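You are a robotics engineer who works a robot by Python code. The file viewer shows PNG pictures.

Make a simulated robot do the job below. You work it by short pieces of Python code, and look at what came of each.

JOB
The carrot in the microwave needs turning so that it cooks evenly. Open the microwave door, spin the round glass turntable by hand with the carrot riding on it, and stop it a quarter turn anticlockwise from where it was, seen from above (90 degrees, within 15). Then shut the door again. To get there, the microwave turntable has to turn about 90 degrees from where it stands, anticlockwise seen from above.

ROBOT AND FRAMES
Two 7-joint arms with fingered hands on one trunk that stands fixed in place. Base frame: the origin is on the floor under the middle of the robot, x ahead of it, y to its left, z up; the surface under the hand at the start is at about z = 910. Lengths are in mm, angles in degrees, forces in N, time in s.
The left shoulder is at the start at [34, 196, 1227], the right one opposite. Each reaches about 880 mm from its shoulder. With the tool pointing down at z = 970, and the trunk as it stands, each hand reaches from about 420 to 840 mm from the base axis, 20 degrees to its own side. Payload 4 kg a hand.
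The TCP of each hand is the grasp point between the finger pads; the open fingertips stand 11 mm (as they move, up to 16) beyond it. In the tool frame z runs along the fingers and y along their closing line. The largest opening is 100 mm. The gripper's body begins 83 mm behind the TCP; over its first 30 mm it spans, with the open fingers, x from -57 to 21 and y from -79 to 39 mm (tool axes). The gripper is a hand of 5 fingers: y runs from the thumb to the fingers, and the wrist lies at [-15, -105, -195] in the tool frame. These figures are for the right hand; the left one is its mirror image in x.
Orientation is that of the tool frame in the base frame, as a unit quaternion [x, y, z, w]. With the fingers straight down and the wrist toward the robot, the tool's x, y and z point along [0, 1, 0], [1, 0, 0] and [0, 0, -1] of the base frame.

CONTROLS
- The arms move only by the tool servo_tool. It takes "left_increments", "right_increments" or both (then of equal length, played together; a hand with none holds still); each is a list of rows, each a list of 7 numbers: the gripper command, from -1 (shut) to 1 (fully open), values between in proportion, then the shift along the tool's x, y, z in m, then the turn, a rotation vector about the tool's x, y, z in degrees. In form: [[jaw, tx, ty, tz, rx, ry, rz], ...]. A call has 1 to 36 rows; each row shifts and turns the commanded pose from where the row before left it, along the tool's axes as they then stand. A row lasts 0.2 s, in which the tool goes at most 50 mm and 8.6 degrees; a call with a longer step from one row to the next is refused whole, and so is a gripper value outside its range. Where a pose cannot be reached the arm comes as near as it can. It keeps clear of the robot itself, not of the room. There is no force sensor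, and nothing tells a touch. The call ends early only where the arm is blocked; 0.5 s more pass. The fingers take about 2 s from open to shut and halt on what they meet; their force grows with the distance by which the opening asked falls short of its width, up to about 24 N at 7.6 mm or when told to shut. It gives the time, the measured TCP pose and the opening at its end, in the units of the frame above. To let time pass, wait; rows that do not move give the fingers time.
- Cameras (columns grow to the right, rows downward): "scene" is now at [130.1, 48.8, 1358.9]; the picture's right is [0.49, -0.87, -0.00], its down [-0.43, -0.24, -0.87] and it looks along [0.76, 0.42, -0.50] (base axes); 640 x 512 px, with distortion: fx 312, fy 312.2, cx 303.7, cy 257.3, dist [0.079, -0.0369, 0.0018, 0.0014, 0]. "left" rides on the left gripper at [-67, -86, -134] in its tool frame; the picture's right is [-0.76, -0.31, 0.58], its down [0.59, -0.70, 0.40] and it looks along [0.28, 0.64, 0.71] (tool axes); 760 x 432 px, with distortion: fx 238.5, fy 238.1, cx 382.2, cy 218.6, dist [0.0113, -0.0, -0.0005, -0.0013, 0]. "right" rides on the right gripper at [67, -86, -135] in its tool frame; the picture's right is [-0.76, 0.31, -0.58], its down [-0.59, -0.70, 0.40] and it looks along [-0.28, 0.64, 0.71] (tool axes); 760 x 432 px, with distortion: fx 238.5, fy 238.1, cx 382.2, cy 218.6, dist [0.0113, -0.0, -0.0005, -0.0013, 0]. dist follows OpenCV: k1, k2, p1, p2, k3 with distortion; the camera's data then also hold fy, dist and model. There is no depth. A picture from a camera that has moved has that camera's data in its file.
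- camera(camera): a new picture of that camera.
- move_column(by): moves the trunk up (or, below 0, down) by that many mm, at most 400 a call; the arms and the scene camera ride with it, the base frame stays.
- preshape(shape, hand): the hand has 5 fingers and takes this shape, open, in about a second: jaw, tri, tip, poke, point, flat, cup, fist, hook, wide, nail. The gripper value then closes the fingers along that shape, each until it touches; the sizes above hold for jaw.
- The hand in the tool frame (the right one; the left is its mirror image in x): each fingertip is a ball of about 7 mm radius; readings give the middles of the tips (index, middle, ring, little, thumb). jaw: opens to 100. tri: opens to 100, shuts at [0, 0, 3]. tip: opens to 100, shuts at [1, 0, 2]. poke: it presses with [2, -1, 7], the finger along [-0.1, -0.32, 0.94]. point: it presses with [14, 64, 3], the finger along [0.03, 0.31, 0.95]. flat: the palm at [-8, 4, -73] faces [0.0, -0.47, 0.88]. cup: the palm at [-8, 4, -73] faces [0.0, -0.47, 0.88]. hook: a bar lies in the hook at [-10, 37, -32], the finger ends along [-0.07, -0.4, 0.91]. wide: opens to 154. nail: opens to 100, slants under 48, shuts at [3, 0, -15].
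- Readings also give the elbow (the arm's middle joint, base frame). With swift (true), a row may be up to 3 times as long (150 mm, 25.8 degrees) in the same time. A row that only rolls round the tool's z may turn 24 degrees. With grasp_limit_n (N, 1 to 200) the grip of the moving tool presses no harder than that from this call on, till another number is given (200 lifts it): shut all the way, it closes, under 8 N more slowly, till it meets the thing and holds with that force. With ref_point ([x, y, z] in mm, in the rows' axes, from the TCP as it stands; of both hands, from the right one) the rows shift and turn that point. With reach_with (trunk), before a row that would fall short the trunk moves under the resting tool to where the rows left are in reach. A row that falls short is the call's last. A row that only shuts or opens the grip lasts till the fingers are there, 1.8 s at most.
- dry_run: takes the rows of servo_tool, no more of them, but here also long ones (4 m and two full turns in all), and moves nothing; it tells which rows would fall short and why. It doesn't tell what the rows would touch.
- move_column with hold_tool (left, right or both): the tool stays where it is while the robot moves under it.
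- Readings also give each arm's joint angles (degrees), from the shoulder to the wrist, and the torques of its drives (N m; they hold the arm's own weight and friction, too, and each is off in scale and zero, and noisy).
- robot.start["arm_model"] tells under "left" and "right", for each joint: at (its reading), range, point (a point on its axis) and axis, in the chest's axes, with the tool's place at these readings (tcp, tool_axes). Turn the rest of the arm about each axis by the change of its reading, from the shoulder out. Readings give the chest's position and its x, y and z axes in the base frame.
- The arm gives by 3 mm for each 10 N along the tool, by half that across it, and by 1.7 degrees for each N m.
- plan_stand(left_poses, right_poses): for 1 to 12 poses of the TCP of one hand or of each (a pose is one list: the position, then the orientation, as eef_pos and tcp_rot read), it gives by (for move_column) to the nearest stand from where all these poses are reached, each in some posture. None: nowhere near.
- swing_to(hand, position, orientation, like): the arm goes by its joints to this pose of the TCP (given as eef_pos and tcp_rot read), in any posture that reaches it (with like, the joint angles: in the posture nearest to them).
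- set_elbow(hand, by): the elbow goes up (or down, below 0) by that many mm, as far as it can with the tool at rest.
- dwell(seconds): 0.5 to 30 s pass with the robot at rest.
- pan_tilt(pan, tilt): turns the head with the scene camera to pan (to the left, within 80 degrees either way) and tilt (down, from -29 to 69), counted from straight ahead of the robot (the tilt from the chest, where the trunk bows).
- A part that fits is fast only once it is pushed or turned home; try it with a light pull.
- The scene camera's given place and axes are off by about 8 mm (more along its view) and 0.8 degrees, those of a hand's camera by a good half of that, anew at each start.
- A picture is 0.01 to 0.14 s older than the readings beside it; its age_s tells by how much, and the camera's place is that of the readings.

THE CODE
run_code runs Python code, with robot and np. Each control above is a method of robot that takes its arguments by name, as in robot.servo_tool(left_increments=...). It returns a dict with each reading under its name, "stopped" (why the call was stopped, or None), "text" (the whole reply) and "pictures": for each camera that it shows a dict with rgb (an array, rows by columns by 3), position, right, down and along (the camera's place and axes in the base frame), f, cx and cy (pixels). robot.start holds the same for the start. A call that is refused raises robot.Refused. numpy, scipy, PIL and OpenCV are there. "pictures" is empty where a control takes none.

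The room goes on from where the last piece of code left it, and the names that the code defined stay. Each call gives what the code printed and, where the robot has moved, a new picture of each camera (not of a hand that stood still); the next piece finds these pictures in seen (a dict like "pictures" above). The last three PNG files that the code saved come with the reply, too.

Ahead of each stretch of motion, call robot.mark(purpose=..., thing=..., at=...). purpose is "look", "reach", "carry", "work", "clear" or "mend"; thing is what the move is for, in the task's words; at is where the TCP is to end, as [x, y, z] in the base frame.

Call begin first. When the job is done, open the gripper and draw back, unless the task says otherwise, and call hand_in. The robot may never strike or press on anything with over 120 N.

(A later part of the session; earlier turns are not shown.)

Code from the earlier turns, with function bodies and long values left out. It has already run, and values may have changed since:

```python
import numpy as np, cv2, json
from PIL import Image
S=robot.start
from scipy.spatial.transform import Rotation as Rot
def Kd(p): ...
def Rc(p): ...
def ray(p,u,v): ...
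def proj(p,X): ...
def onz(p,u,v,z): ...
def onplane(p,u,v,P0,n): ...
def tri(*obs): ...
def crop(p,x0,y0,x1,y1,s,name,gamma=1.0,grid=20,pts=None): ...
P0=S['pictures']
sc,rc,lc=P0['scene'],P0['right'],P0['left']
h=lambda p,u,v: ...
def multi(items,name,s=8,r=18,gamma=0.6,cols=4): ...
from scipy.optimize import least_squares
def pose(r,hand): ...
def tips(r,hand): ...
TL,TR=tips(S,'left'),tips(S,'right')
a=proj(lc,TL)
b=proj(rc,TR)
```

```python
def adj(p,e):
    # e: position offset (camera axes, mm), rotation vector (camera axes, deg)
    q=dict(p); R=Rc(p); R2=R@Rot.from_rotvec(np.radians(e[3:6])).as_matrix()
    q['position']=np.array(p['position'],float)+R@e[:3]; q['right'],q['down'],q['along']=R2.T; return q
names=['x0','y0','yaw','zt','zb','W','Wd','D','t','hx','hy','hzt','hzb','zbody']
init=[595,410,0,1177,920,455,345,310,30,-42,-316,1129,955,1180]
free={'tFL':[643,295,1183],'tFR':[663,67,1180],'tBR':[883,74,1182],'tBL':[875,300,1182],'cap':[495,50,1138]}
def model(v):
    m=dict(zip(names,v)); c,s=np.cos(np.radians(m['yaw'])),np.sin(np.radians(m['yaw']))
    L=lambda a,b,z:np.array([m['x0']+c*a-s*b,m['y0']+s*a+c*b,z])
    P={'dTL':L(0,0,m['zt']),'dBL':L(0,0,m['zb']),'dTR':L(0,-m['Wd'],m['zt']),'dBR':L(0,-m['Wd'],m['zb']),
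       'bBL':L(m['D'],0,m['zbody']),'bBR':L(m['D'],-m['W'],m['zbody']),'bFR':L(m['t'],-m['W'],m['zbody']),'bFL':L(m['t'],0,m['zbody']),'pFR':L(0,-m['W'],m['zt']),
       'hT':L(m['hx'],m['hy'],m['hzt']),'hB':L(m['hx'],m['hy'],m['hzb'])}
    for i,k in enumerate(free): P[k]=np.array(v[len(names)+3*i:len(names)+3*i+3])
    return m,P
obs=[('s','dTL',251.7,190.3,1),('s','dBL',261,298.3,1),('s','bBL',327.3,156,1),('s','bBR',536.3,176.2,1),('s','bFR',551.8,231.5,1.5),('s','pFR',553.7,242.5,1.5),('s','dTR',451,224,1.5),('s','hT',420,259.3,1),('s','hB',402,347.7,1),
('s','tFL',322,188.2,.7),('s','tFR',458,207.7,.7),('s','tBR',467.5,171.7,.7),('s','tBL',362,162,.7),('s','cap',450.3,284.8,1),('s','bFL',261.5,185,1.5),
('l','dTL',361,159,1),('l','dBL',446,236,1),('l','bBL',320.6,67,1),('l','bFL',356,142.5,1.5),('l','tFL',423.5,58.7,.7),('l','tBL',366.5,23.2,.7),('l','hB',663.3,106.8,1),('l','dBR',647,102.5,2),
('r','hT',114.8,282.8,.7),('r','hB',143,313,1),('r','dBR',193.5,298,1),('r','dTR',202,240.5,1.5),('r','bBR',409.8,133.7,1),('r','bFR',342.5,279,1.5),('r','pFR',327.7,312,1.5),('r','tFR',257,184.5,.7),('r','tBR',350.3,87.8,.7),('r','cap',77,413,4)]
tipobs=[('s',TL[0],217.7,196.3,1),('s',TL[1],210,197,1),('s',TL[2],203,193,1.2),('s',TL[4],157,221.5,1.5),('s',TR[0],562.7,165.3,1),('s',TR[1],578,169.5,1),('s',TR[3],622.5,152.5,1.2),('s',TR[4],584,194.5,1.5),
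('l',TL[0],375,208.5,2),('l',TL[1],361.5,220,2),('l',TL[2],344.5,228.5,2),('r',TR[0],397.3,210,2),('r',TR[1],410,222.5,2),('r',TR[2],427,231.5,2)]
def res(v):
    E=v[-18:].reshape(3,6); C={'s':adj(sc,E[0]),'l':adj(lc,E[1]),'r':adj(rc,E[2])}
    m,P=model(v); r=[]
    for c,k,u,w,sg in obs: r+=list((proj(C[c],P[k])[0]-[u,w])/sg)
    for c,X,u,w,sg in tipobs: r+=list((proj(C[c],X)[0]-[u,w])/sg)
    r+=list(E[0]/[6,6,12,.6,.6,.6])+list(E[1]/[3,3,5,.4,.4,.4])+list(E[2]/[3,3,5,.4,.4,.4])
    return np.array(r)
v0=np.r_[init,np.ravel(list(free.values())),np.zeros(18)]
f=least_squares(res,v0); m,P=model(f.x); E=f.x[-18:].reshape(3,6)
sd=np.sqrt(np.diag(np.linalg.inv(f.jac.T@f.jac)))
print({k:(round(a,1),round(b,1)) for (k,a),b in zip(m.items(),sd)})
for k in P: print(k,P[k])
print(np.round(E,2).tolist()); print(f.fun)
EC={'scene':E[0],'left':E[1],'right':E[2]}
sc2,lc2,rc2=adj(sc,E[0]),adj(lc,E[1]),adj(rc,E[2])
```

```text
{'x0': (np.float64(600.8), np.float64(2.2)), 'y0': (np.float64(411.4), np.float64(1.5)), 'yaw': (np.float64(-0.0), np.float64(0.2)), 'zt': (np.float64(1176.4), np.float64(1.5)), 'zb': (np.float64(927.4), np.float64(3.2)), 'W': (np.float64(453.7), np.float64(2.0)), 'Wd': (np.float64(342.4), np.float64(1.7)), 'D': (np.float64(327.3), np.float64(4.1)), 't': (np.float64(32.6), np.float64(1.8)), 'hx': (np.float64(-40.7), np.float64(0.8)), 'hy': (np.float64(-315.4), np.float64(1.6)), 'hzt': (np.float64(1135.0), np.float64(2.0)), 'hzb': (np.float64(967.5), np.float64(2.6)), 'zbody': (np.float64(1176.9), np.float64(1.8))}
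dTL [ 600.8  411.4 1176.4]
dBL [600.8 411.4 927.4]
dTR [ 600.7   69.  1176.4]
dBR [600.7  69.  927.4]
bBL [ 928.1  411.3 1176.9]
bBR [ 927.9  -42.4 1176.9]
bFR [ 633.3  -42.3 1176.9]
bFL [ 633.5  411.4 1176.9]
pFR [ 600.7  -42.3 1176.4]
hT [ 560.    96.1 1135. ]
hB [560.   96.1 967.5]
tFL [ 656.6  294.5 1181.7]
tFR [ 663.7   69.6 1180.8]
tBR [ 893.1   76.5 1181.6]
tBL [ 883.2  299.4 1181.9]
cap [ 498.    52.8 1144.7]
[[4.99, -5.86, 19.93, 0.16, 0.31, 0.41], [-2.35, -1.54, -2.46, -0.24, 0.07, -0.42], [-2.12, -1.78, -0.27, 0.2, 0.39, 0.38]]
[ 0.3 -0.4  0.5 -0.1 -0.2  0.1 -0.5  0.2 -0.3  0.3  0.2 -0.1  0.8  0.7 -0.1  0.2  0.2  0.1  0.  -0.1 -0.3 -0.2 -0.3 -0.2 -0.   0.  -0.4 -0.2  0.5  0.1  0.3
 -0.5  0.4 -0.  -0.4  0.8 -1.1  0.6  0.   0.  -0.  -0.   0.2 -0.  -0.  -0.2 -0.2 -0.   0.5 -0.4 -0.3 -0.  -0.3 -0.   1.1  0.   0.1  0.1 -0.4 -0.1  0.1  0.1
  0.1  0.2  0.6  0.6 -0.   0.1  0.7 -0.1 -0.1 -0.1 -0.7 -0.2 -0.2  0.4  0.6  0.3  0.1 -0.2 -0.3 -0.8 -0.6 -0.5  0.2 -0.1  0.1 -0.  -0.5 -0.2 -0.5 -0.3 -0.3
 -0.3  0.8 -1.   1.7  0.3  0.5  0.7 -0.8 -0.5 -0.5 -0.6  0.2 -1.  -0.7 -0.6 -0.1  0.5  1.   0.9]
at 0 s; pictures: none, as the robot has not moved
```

```python
def circ(c,r,z,n=48): 
    a=np.linspace(0,2*np.pi,n,endpoint=False); return np.c_[c[0]+r*np.cos(a),c[1]+r*np.sin(a),np.full(n,z)]
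print('bottle base (scene)',[onz(sc2,u,v,910) for u,v in [(397,412),(404,423),(420,431),(433,430),(440,422)]])
print('bottle base (left)',[onz(lc2,u,v,910) for u,v in [(706,138),(712,149),(725,155),(745,157)]])
print('plate',[onz(sc2,u,v,930) for u,v in [(212,303),(200,286),(170,281),(120,293),(82,337),(95,354),(125,358),(170,347),(200,325)]])
print('plate L',[onz(lc2,u,v,930) for u,v in [(405,288),(450,305),(477,370),(470,425),(348,370)]])
print('edge',[onz(sc2,u,v,910) for u,v in [(0,335),(130,420),(260,511)]])
print('blue',[onz(sc2,u,v,920) for u,v in [(375,474),(349,495),(406,505)]])
print('hoisin',onz(sc2,500,462,910),tri((sc2,543,337),(rc2,235,432)))
print('soy',onz(sc2,254,277,910),onz(lc2,396,225,910),'oil',onz(sc2,225,273,910),onz(lc2,372,255,910))
pts=np.vstack([circ((498,53),30,z) for z in (912,970,1030)]+[circ((498,53),17,1145)])
crop(sc2,370,260,500,450,6,'a.png',0.7,10,pts)
crop(rc2,0,320,200,432,6,'b.png',0.7,10,pts)
crop(lc2,660,20,760,180,6,'c.png',0.7,10,pts)
```

```text
bottle base (scene) [array([486.2,  78.9, 910. ]), array([474. ,  65.8, 910. ]), array([473.3,  43.3, 910. ]), array([484. ,  27.5, 910. ]), array([501.6,  20.6, 910. ])]
bottle base (left) [array([521.1,  71.2, 910. ]), array([505.8,  80.3, 910. ]), array([492.3,  80.7, 910. ]), array([479.9,  74.3, 910. ])]
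plate [array([533.1, 494.1, 930. ]), array([568.6, 564.6, 930. ]), array([550.7, 643.4, 930. ]), array([464.7, 702.7, 930. ]), array([344.3, 635.5, 930. ]), array([330.2, 572.9, 930. ]), array([348.2, 518.3, 930. ]), array([401.5, 470.3, 930. ]), array([469.4, 465.4, 930. ])]
plate L [array([556.8, 527.9, 930. ]), array([491. , 465.5, 930. ]), array([399.6, 473.8, 930. ]), array([350.9, 515.6, 930. ]), array([480.7, 698. , 930. ])]
edge [array([282.7, 810. , 910. ]), array([285.6, 424.5, 910. ]), array([285.3, 188.8, 910. ])]
blue [array([382.4,  82.1, 920. ]), array([345.7, 102.3, 920. ]), array([368.7,  41.4, 920. ])]
hoisin [482.4 -54.8 910. ] (array([ 506.1,  -42.9, 1103.8]), array([3.3, 3.3]))
soy [683.9 495.8 910. ] [706.8 497.8 910. ] oil [663.4 574.8 910. ] [677.5 582.4 910. ]
at 0 s; pictures: a.png, b.png, c.png
```

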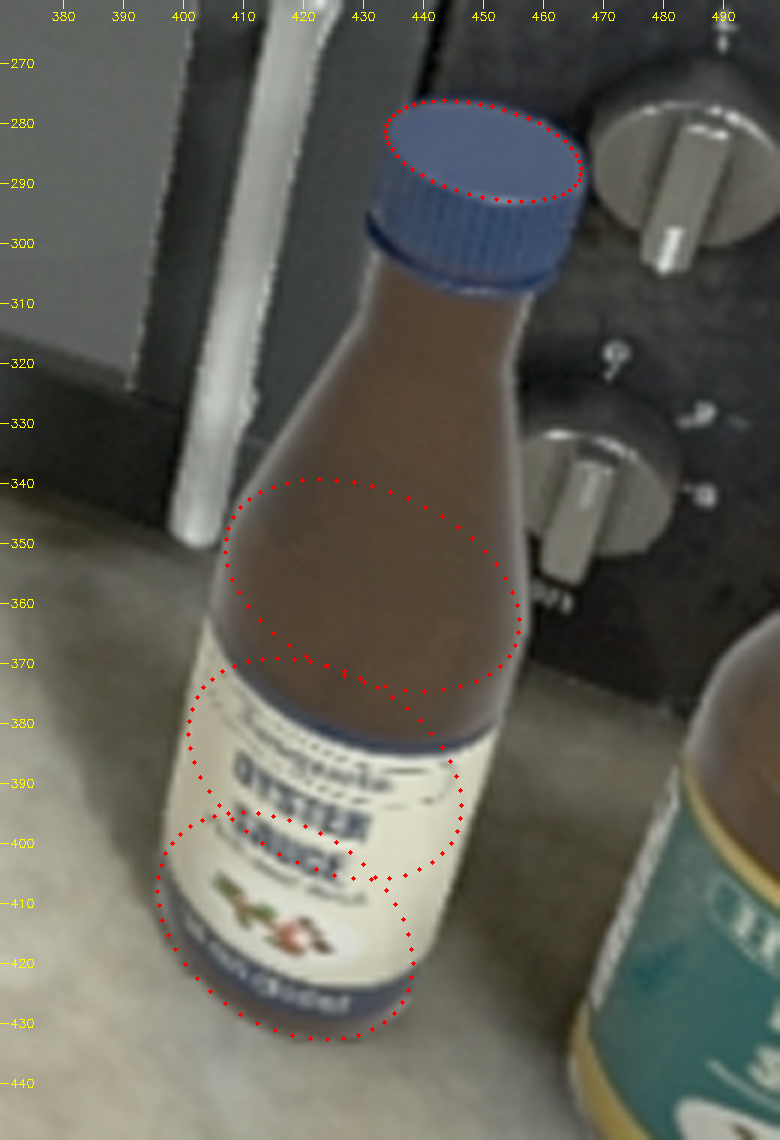

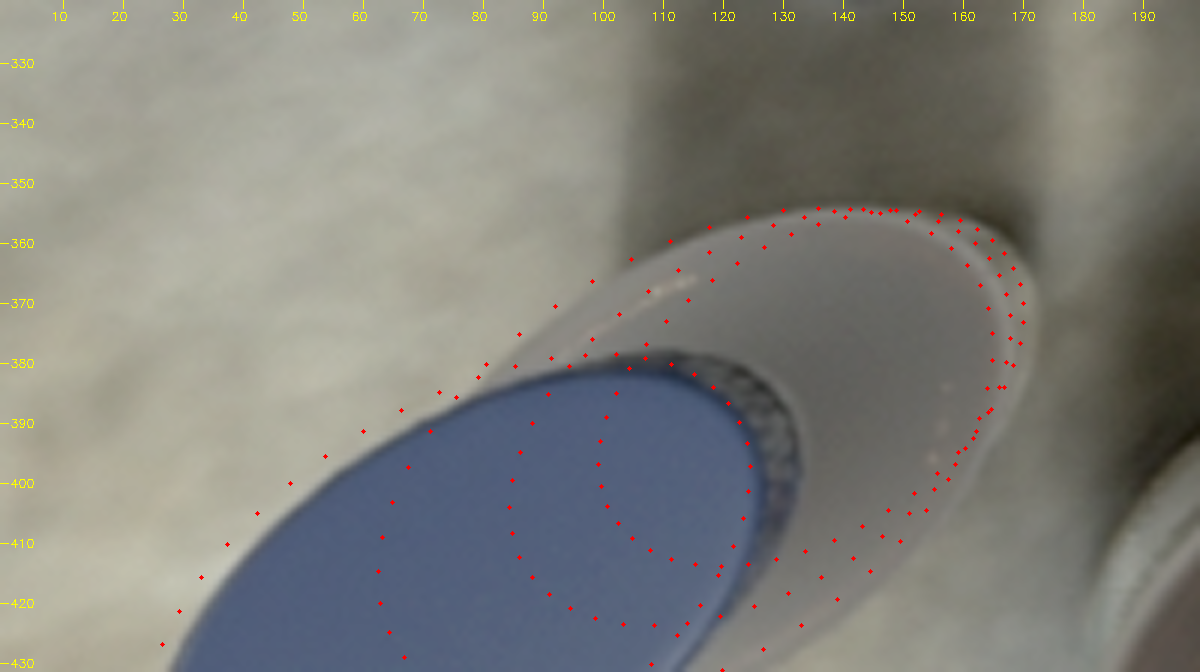

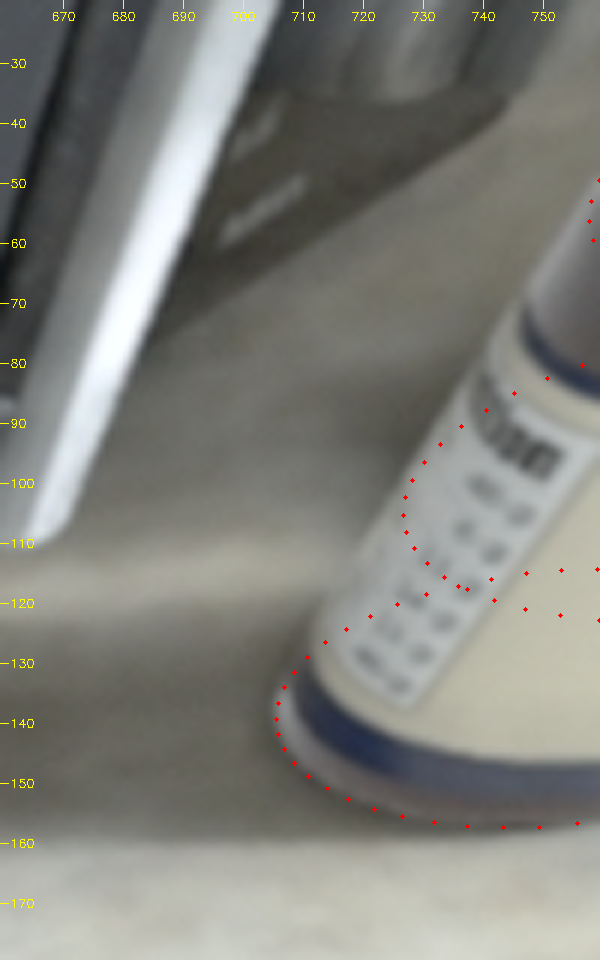

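```python
AM=S['arm_model']['left']
AX=np.array(AM['axis']);PT=np.array(AM['point']);AT=np.array(AM['at']);RG=np.array(AM['range'])
def fk(q,chest=None,cax=None):
    chest=np.array(S['chest position']) if chest is None else np.array(chest); C=np.array(S['chest axes'] if cax is None else cax).T
    R=np.eye(3);t=np.zeros(3);pts=[];axs=[]
    for i in range(7):
        pts.append(R@PT[i]+t);axs.append(R@AX[i])
        Ri=Rot.from_rotvec(AX[i]/np.linalg.norm(AX[i])*np.radians(q[i]-AT[i])).as_matrix()
        t=t+R@(PT[i]-Ri@PT[i]);R=R@Ri
    p=R@np.array(AM['tcp'])+t;Rt=R@np.array(AM['tool_axes']).T
    return chest+C@p,C@Rt,chest+np.array(pts)@C.T,np.array(axs)@C.T
p,R,pts,axs=fk(AT);print(p,R,pts)
def Rbar(al,pitch=0):
    a=np.radians(al);z=np.array([np.cos(a),-np.sin(a),0]);x=np.array([0,0,-1.]);return np.c_[x,np.cross(z,x),z]
def rows_from(p0,R0,poses,jaws):
    out=[];p,R=np.array(p0,float),R0
    if np.isscalar(jaws): jaws=[jaws]*len(poses)
    for (p1,R1),j in zip(poses,jaws):
        out.append([float(j)]+list(map(float,R.T@(np.array(p1)-p)/1000))+list(map(float,np.degrees(Rot.from_matrix(R.T@R1).as_rotvec()))));p,R=np.array(p1,float),R1
    return out
def slerp(R0,R1,s): return R0@Rot.from_rotvec(s*Rot.from_matrix(R0.T@R1).as_rotvec()).as_matrix()
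B0=np.array([560,96,1092.]);H=np.array([616,405,1092.])
def Rz(a): return Rot.from_euler('z',a,degrees=True).as_matrix()
def doorpose(th,al,H=H,off=np.array([0,0,8.])):
    R=Rbar(al);return H+Rz(-th)@(B0-H)+R@off,R
p0,R0=pose(S,'left')
pg,Rg=doorpose(0,65)
poses=[(pg-70*Rg[:,2],Rg),(pg,Rg)]+[doorpose(th,65+min(th,15)*0.6) for th in range(10,91,10)]
d=robot.dry_run(left_increments=rows_from(p0,R0,poses,0))
print(d)
```

```text
[ 459.6  423.5 1189.1] [[ 0.  1. -0.]
 [ 1. -0. -0.]
 [-0. -0. -1.]] [[  33.8  126.6 1227.4]
 [  33.8  197.6 1227.4]
 [  63.9  291.1 1196.5]
 [ 156.   509.3 1145.6]
 [ 230.2  504.4 1220.9]
 [ 354.5  438.7 1384.1]
 [ 387.6  438.5 1340.1]]
{'stopped': None, 'text': 'every row is in reach\nleft fingertips at the last pose, as now bent (base frame): [[362.0, 469.0, 1098.0], [365.0, 466.0, 1081.0], [365.0, 470.0, 1064.0], [355.0, 489.0, 1049.0], [254.0, 435.0, 1092.0]]', 'every row is in reach': '', 'left fingertips at the last pose, as now bent (base frame)': [[362.0, 469.0, 1098.0], [365.0, 466.0, 1081.0], [365.0, 470.0, 1064.0], [355.0, 489.0, 1049.0], [254.0, 435.0, 1092.0]], 'pictures': {}}
at 0 s; pictures: scene
```

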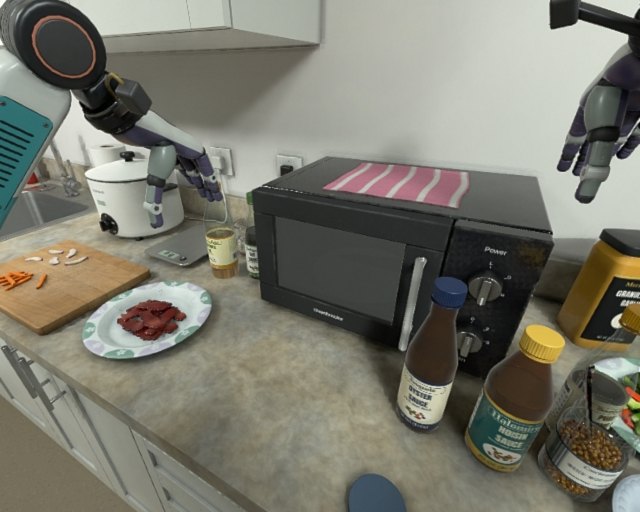

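```python
def ik(p,R,q0,chest=None,cax=None,it=40,w=None):
    q=np.array(q0,float)
    for _ in range(it):
        pp,RR,pts,axs=fk(q,chest,cax)
        e=np.r_[(p-pp)/300,Rot.from_matrix(R@RR.T).as_rotvec()]
        if np.abs(e).max()<1e-4:break
        J=np.vstack([np.cross(axs,pp-pts).T/300,axs.T])
        dq=J.T@np.linalg.solve(J@J.T+1e-4*np.eye(6),e)
        q=np.clip(q+np.degrees(dq)*min(1,0.3/np.abs(dq).max()),RG[:,0]+2,RG[:,1]-2)
    return q,np.abs(e).max()
def interp(pa,Ra,pb,Rb,n): return [(pa+(pb-pa)*s,slerp(Ra,Rb,s)) for s in np.arange(1,n+1)/n]
def sim(poses,q,every=1,chest=None,cax=None):
    for i,(p,R) in enumerate(poses):
        q,e=ik(p,R,q,chest,cax);_,_,pts,_=fk(q,chest,cax)
        if i%every==0 or i==len(poses)-1: print(i,'tcp',np.round(p),'q',np.round(q),'elb',np.round(pts[3]),'wr',np.round(pts[5]),'ERR' if e>2e-3 else '')
    return q
path=interp(p0,R0,*poses[0],14)+poses[1:]
q=sim(path,AT)
print(np.degrees(Rot.from_matrix(R0.T@Rg).magnitude()))
```

```text
0 tcp [ 465.  402. 1182.] q [  44.   63.    3.  111.   70. -103.   24.] elb [ 159.  503. 1130.] wr [ 355.  436. 1372.] 
1 tcp [ 471.  383. 1175.] q [  40.   60.    6.  112.   71. -101.   28.] elb [ 161.  497. 1113.] wr [ 355.  434. 1357.] 
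2 tcp [ 476.  364. 1168.] q [ 37.  57.   9. 114.  71. -99.  33.] elb [ 162.  488. 1094.] wr [ 354.  432. 1341.] 
3 tcp [ 481.  344. 1161.] q [ 34.  54.  12. 115.  71. -96.  37.] elb [ 163.  477. 1073.] wr [ 354.  428. 1323.] 
4 tcp [ 486.  325. 1154.] q [ 31.  50.  14. 117.  70. -93.  40.] elb [ 163.  464. 1051.] wr [ 353.  423. 1303.] 
5 tcp [ 492.  306. 1147.] q [ 28.  46.  16. 119.  69. -90.  44.] elb [ 161.  449. 1028.] wr [ 352.  415. 1281.] 
6 tcp [ 497.  287. 1140.] q [ 25.  41.  17. 120.  68. -87.  47.] elb [ 159.  430. 1006.] wr [ 351.  407. 1258.] 
7 tcp [ 502.  267. 1133.] q [ 23.  36.  18. 122.  66. -83.  50.] elb [155. 409. 984.] wr [ 351.  396. 1234.] 
8 tcp [ 507.  248. 1127.] q [ 20.  32.  18. 123.  64. -80.  52.] elb [149. 385. 962.] wr [ 351.  383. 1208.] 
9 tcp [ 513.  229. 1120.] q [ 18.  26.  18. 124.  61. -75.  53.] elb [142. 358. 942.] wr [ 351.  368. 1182.] 
10 tcp [ 518.  210. 1113.] q [ 16.  21.  17. 125.  59. -71.  55.] elb [134. 328. 925.] wr [ 351.  350. 1156.] 
11 tcp [ 523.  191. 1106.] q [ 14.  15.  17. 125.  57. -66.  55.] elb [125. 296. 910.] wr [ 352.  331. 1130.] 
12 tcp [ 529.  171. 1099.] q [ 11.  10.  15. 125.  56. -61.  55.] elb [115. 262. 899.] wr [ 354.  309. 1103.] 
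13 tcp [ 534.  152. 1092.] q [  9.   4.  14. 124.  55. -55.  54.] elb [104. 228. 891.] wr [ 356.  284. 1077.] 
14 tcp [ 563.   89. 1092.] q [ 13.  -3.   6. 120.  44. -52.  55.] elb [127. 185. 896.] wr [ 386.  221. 1077.] 
15 tcp [ 510.  103. 1092.] q [  7.   3.   9. 127.  56. -56.  54.] elb [ 93. 220. 889.] wr [ 347.  253. 1077.] 
16 tcp [ 460.  126. 1092.] q [  1.   7.  14. 133.  65. -58.  52.] elb [ 52. 248. 887.] wr [ 305.  285. 1077.] 
17 tcp [ 415.  158. 1092.] q [ -7.  10.  22. 138.  74. -58.  50.] elb [  7. 267. 891.] wr [ 260.  316. 1077.] 
18 tcp [ 377.  197. 1092.] q [-14.  12.  31. 139.  86. -60.  46.] elb [-34. 285. 901.] wr [ 222.  355. 1077.] 
19 tcp [ 346.  242. 1092.] q [-18.  14.  41. 137.  98. -63.  41.] elb [-63. 300. 913.] wr [ 191.  400. 1077.] 
20 tcp [ 323.  291. 1092.] q [-21.  16.  50. 132. 108. -67.  37.] elb [-77. 316. 923.] wr [ 168.  450. 1077.] 
21 tcp [ 309.  344. 1092.] q [-21.  20.  56. 125. 115. -72.  33.] elb [-77. 338. 932.] wr [ 154.  503. 1077.] 
22 tcp [ 304.  399. 1092.] q [-20.  25.  60. 115. 119. -77.  30.] elb [-67. 365. 944.] wr [ 149.  557. 1077.] 
23 tcp [ 309.  453. 1092.] q [-17.  31.  62. 104. 122. -81.  27.] elb [-48. 397. 958.] wr [ 154.  612. 1077.] 
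92.71945823199663
at 0 s; pictures: none, as the robot has not moved
```

```python
def Rbar(al,tilt=10):
    a=np.radians(al);z=np.array([np.cos(a),-np.sin(a),0]);x=np.array([0,0,-1.])
    return np.c_[x,np.cross(z,x),z]@Rot.from_euler('y',tilt,degrees=True).as_matrix()
def ease(n,k=0.25):
    t=(np.arange(n)+.5)/n; v=np.minimum(1,np.minimum(t,1-t)/k+0.15); return np.cumsum(v)/v.sum()
def jw(w): return w/50-1
def show(r,hand='left'):
    print('t',r['time_s'],'stopped',r['stopped'],'tcp',r[hand+'_eef_pos'],'w',r[hand+'_width'],'\n q',r[hand+'_joint angles'],'\n tau',r[hand+'_joint torques'],'elbow',r[hand+'_elbow'],'chest',r['chest position'])
CMD=pose(S,'left')
def go(poses,jaws,**kw):
    global CMD,last
    rows=rows_from(*CMD,poses,jaws)
    a=np.array(rows);print('rows',len(rows),'max step',np.linalg.norm(a[:,1:4],axis=1).max()*1000,np.linalg.norm(a[:,4:],axis=1).max())
    last=robot.servo_tool(left_increments=rows,**kw);CMD=poses[-1];show(last)
    p,R=pose(last,'left');print(' err',p-CMD[0],np.degrees(Rot.from_matrix(CMD[1].T@R).as_rotvec()))
    if last['stopped']: print(last['text'])
    return last
Rg=Rbar(66);B0=np.array([560,96,1090.])
pg=B0+Rg@np.array([0,-1.5,14]);ppre=pg-62*Rg[:,2]
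ss=ease(16)
path=[(p0+(ppre-p0)*s,slerp(R0,Rg,s)) for s in ss]
jaws=[jw(100+(32-100)*min(1,s*1.15)) for s in ss]
print(ppre,robot.dry_run(left_increments=rows_from(p0,R0,path,jaws))['text'])
robot.mark(purpose='reach',thing='microwave door handle',at=list(map(float,pg)))
r=go(path,jaws)
print(r['left_fingertips'],r['pictures'].keys())
```

```text
[ 539.4  138.6 1098.3] every row is in reach
left fingertips at the last pose, as now bent (base frame): [[590.0, 161.0, 1105.0], [592.0, 161.0, 1087.0], [590.0, 167.0, 1071.0], [576.0, 187.0, 1060.0], [487.0, 113.0, 1098.0]]
rows 16 max step 23.36052313747604 6.309695294417901
t 3.7 stopped None tcp [539.2, 141.6, 1098.7] w 31.9 
 q [13.1, 20.3, 3.0, 125.6, 46.5, -54.0, 70.5] 
 tau [11.44, 4.45, 3.28, 6.2, -0.04, 1.01, -0.05] elbow [122.8, 318.2, 914.2] chest [15.5, -0.9, 1226.8]
 err [-0.2  3.   0.4] [-0.3 -0.1 -0.1]
[[-6.7, 23.3, 3.7], [10.8, 22.8, 3.0], [26.6, 23.5, 2.0], [42.7, 26.1, -10.6], [0.3, -23.8, 2.2]] dict_keys([])
at 4 s; pictures: scene, left
```

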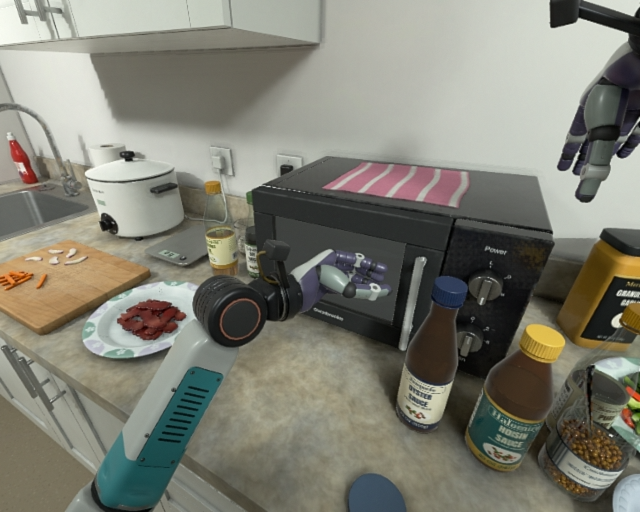

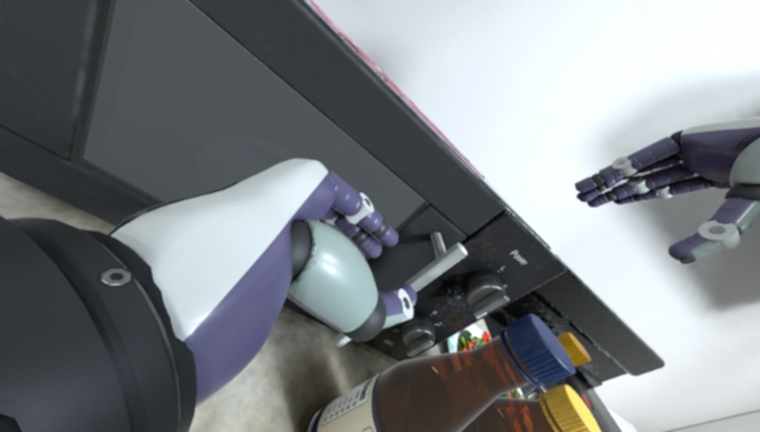

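```python
def cam(name,src=None): return adj((src or seen)[name],EC[name])
s1,l1=cam('scene'),cam('left'); V1={'s':s1,'l':l1,'r':last}
print(seen['left']['position'],seen['scene']['position'])
pts=np.vstack([[P['hT'],P['hB'],P['dTR'],P['pFR'],P['bFR'],P['cap']],tips(last,'left'),circ(P['hT'],7,1135,12),[[560,96,z] for z in range(970,1135,15)]])
crop(l1,320,170,600,400,5,'a.png',0.7,20,pts)
crop(s1,300,220,470,360,7,'b.png',0.7,20,pts)
print(proj(l1,[P['hT'],P['hB']]))
```

```text
[ 414.1  215.6 1188.6] [ 130.2   48.6 1358. ]
[[457.  251.4]
 [335.2 343. ]]
at 4 s; pictures: a.png, b.png
```

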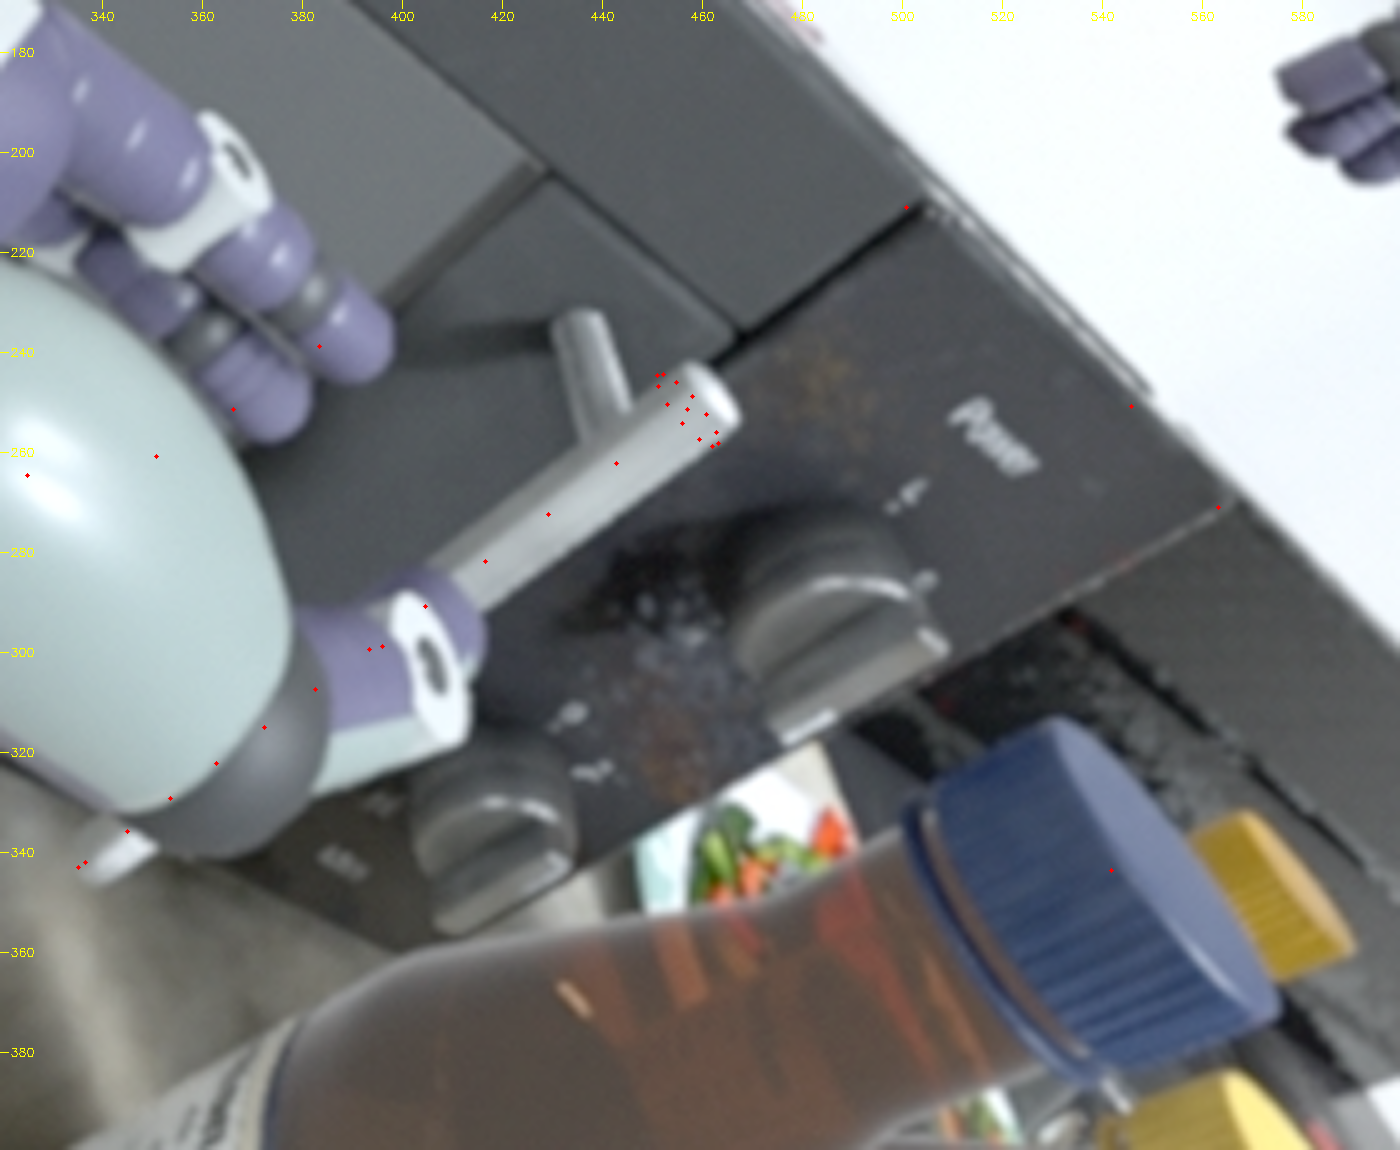

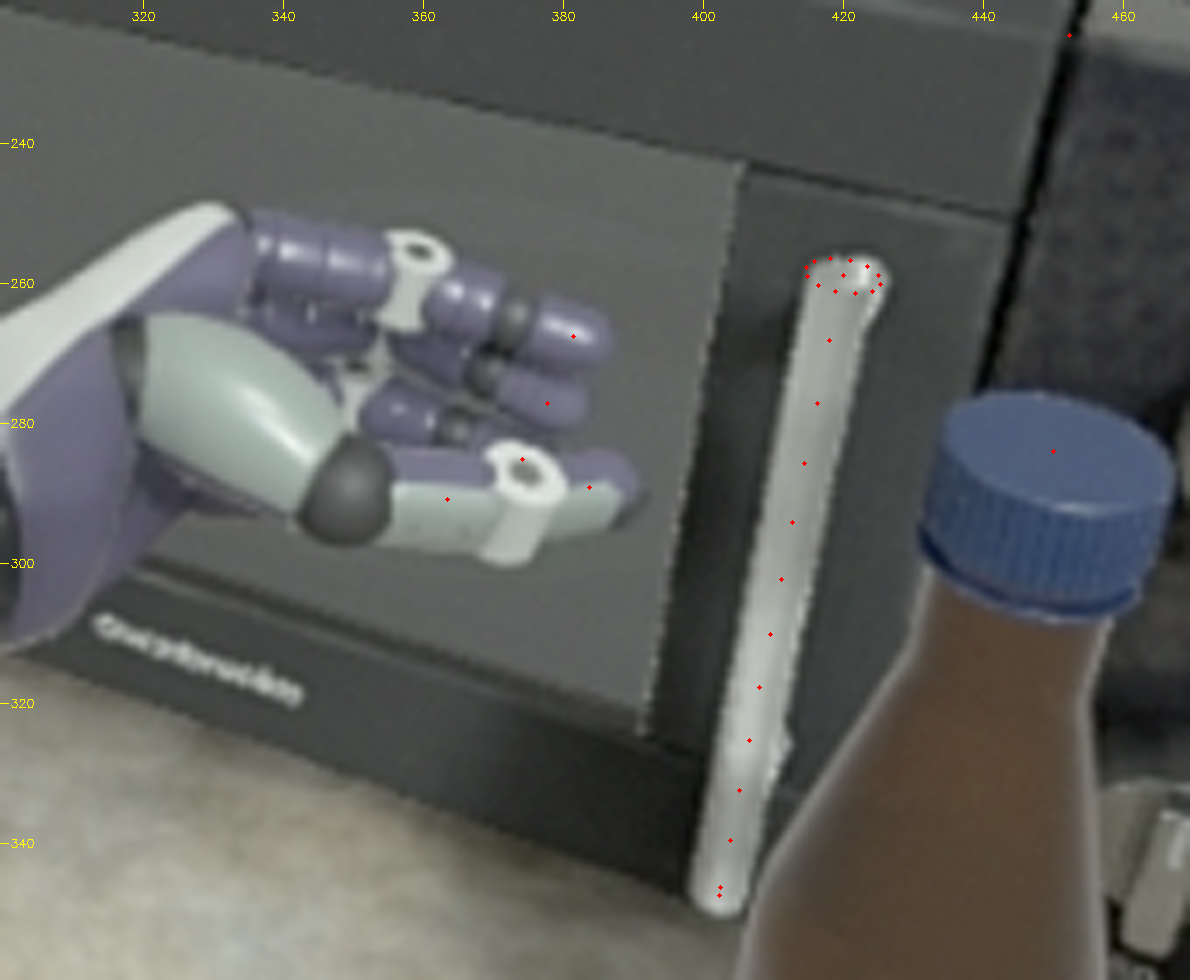

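```python
CMD=(CMD[0]+np.array([0,2.5,0.3]),CMD[1])
pa=CMD[0]
ss=ease(5,0.4)
path=[(pa+(pg-pa)*s,Rg) for s in ss]+[(pg,Rg)]
r=go(path,[jw(32)]*5+[-1])
print(r['left_fingertips'])
```

```text
rows 6 max step 17.863716704555642 2.1089439938489225e-14
t 7.2 stopped None tcp [565.8, 79.9, 1086.5] w 2.5 
 q [17.1, 12.8, -5.0, 121.4, 36.1, -52.7, 71.2] 
 tau [12.01, 1.22, 2.87, 6.95, 0.19, 1.37, 0.16] elbow [147.5, 272.0, 907.3] chest [15.8, -1.2, 1226.7]
 err [ 1.6 -2.9 -1.1] [0.2 0.1 0.3]
[[-6.5, 9.3, 1.9], [8.7, -0.3, 3.6], [26.2, 6.1, 0.8], [42.7, 11.0, -10.8], [-1.9, 1.3, 0.0]]
at 7 s; pictures: scene, left
```

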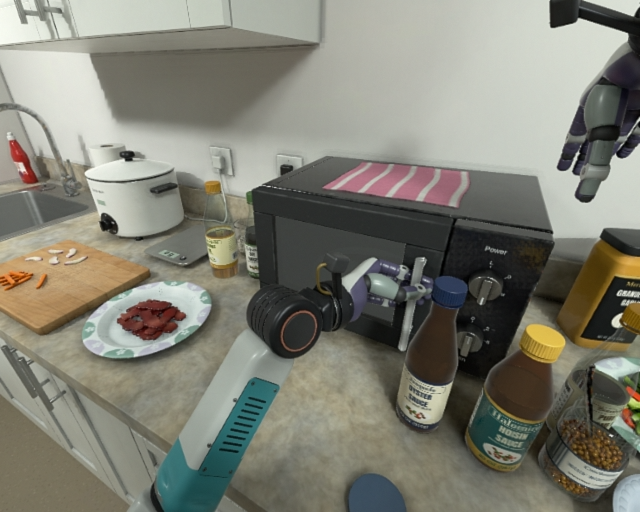

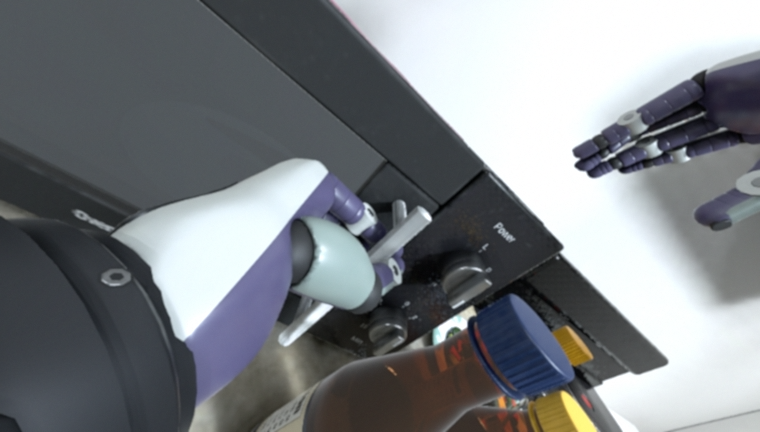

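```python
s2,l2=cam('scene'),cam('left'); V2={'s':s2,'l':l2,'r':last}
pts=np.vstack([[P['hT'],P['hB'],P['dTR'],P['pFR'],P['cap']],tips(last,'left')])
crop(l2,270,160,560,400,5,'a.png',0.7,20,pts)
crop(s2,330,230,480,360,7,'b.png',0.7,20,pts)
pp,RR=pose(last,'left');print(RR.T@(B0-pp))
```

```text
[ -0.5   1.2 -17.4]
at 7 s; pictures: a.png, b.png
```

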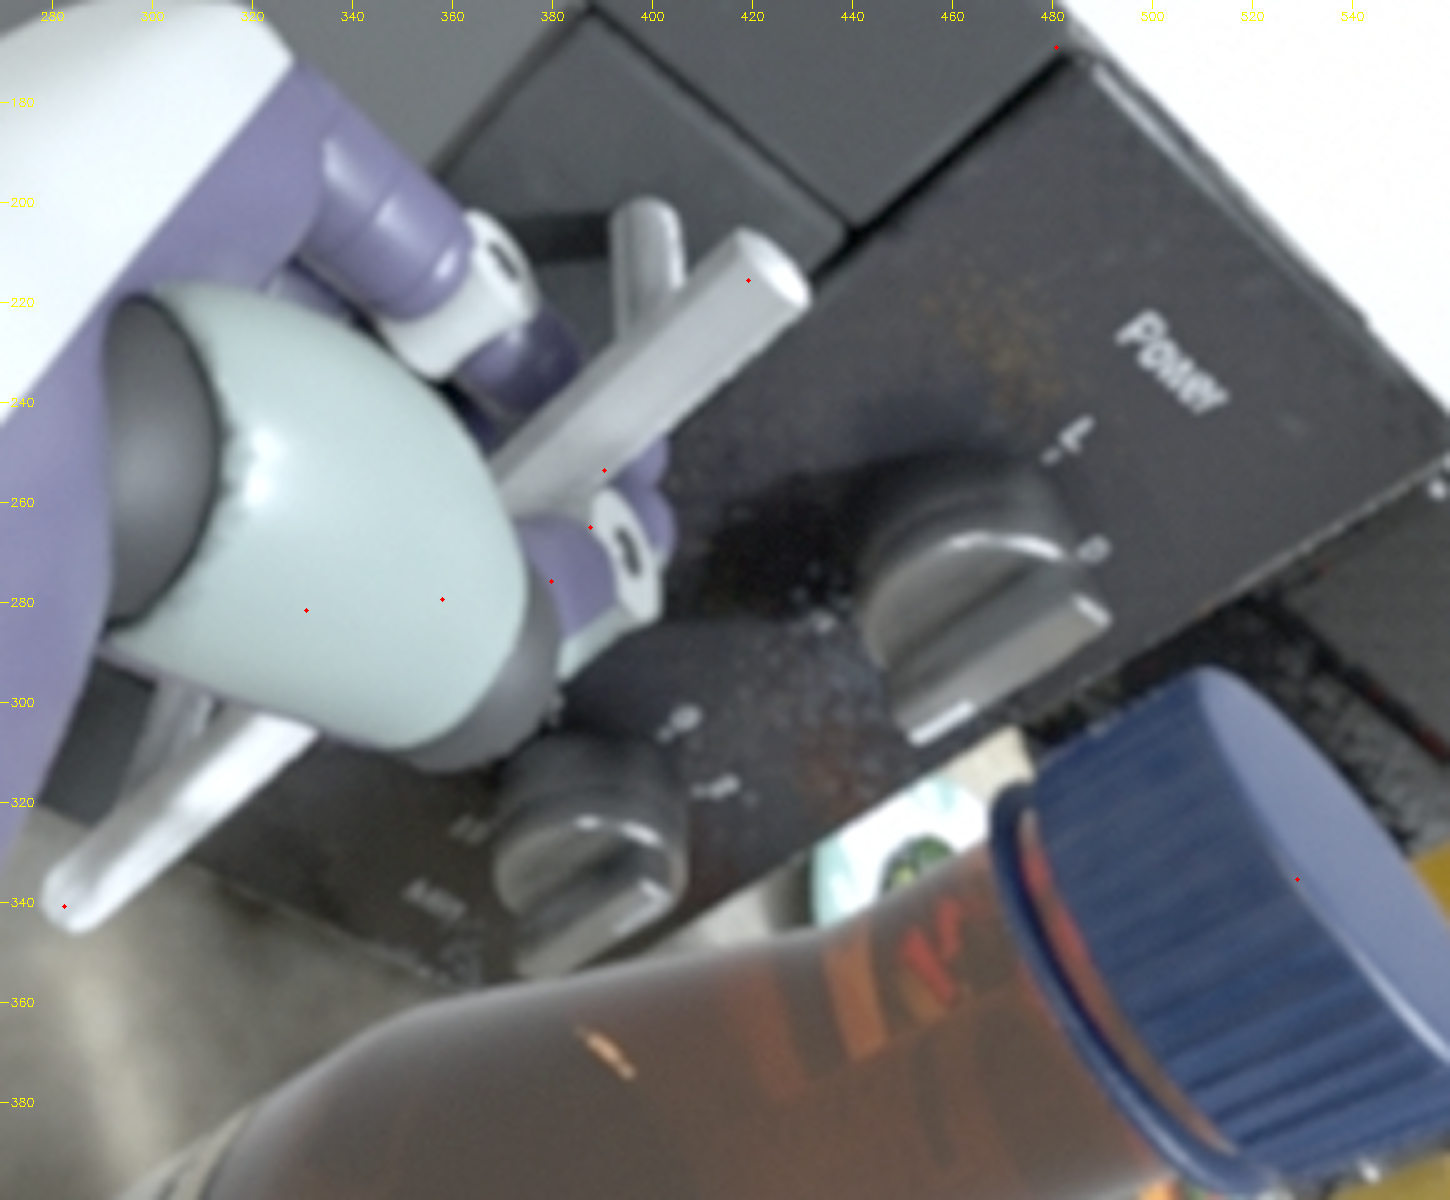

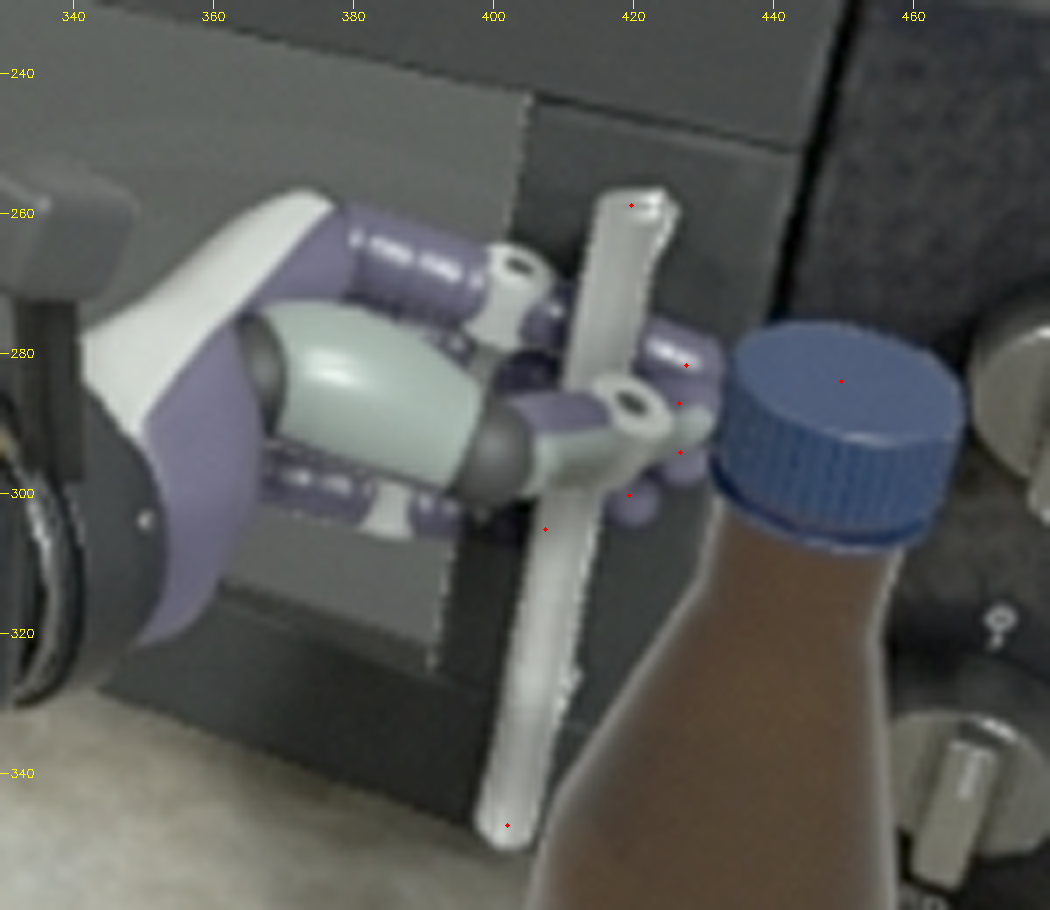

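```python
H=np.array([618,407,1090.])
off=np.array([0,-1.5,14.])
def doorpose(th,al,H_=None):
    H_=H if H_ is None else H_
    R=Rbar(al);return H_+Rz(-th)@(B0-H_)+R@off,R
path=[doorpose(10*s,66+6*s) for s in ease(8,0.4)]
robot.mark(purpose='work',thing='microwave door',at=list(map(float,doorpose(88,80)[0])))
r=go(path,-1)
print(r['left_fingertips'])
```

```text
rows 8 max step 9.886354718044913 1.0503282275711137
t 9.3 stopped None tcp [508.9, 91.2, 1086.0] w 1.2 
 q [10.1, 19.3, -1.6, 128.7, 47.9, -52.3, 68.3] 
 tau [10.81, 4.34, 6.84, 5.09, -0.87, 1.47, 0.19] elbow [107.9, 309.8, 909.0] chest [15.5, -0.5, 1228.0]
 err [-0.8 -6.  -1.6] [-0.  -0.3  0.6]
[[-6.2, 9.4, 3.4], [7.8, 0.7, 2.9], [27.1, 5.7, 0.0], [42.4, 11.9, -11.1], [-3.2, -0.3, -0.7]]
at 9 s; pictures: scene, left
```

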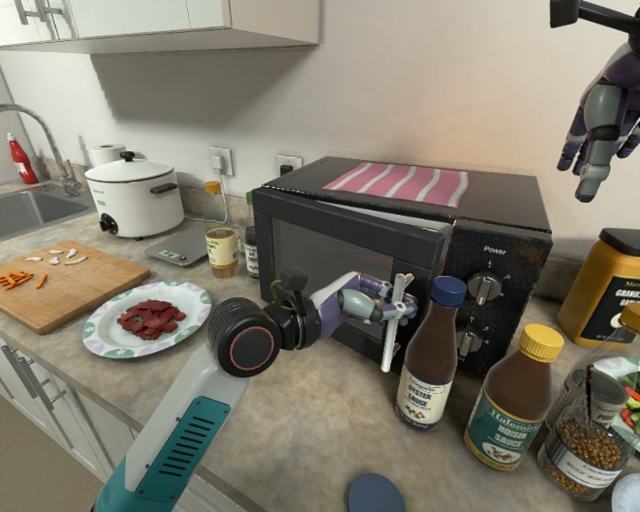

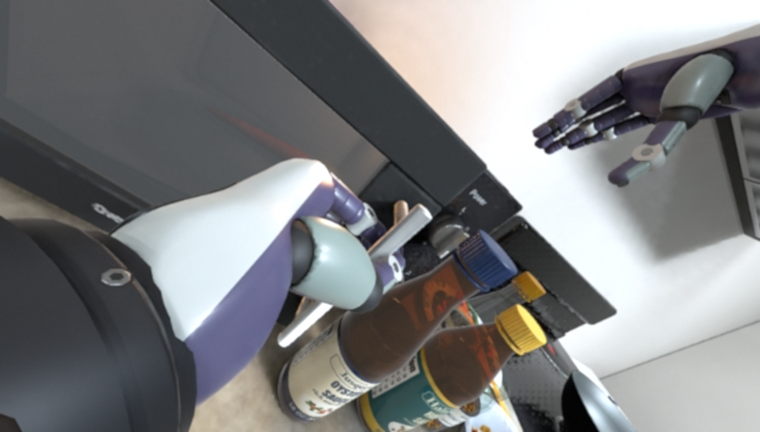

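```python
s3,l3=cam('scene'),cam('left'); V3={'s':s3,'l':l3,'r':last}
print(seen['scene']['position'],V2['s']['position'],s3['position'],s3['along'],s2['along'])
multi([(s2,252,190.5),(s3,252,190.5),(s2,261,298),(s3,261,298),(s2,262,185),(s3,262,185),(s2,274.5,215.7),(s3,274.5,215.7)],'a.png',s=12,r=14)
crop(s3,360,190,490,400,6,'b.png',0.6,10)
crop(l3,260,130,560,432,4,'c.png',0.7,20)
```

```text
[ 130.1   47.6 1358. ] [ 150.6   53.8 1353.1] [ 150.2   53.1 1353.2] [ 0.8  0.4 -0.5] [ 0.8  0.4 -0.5]
at 9 s; pictures: a.png, b.png, c.png
```

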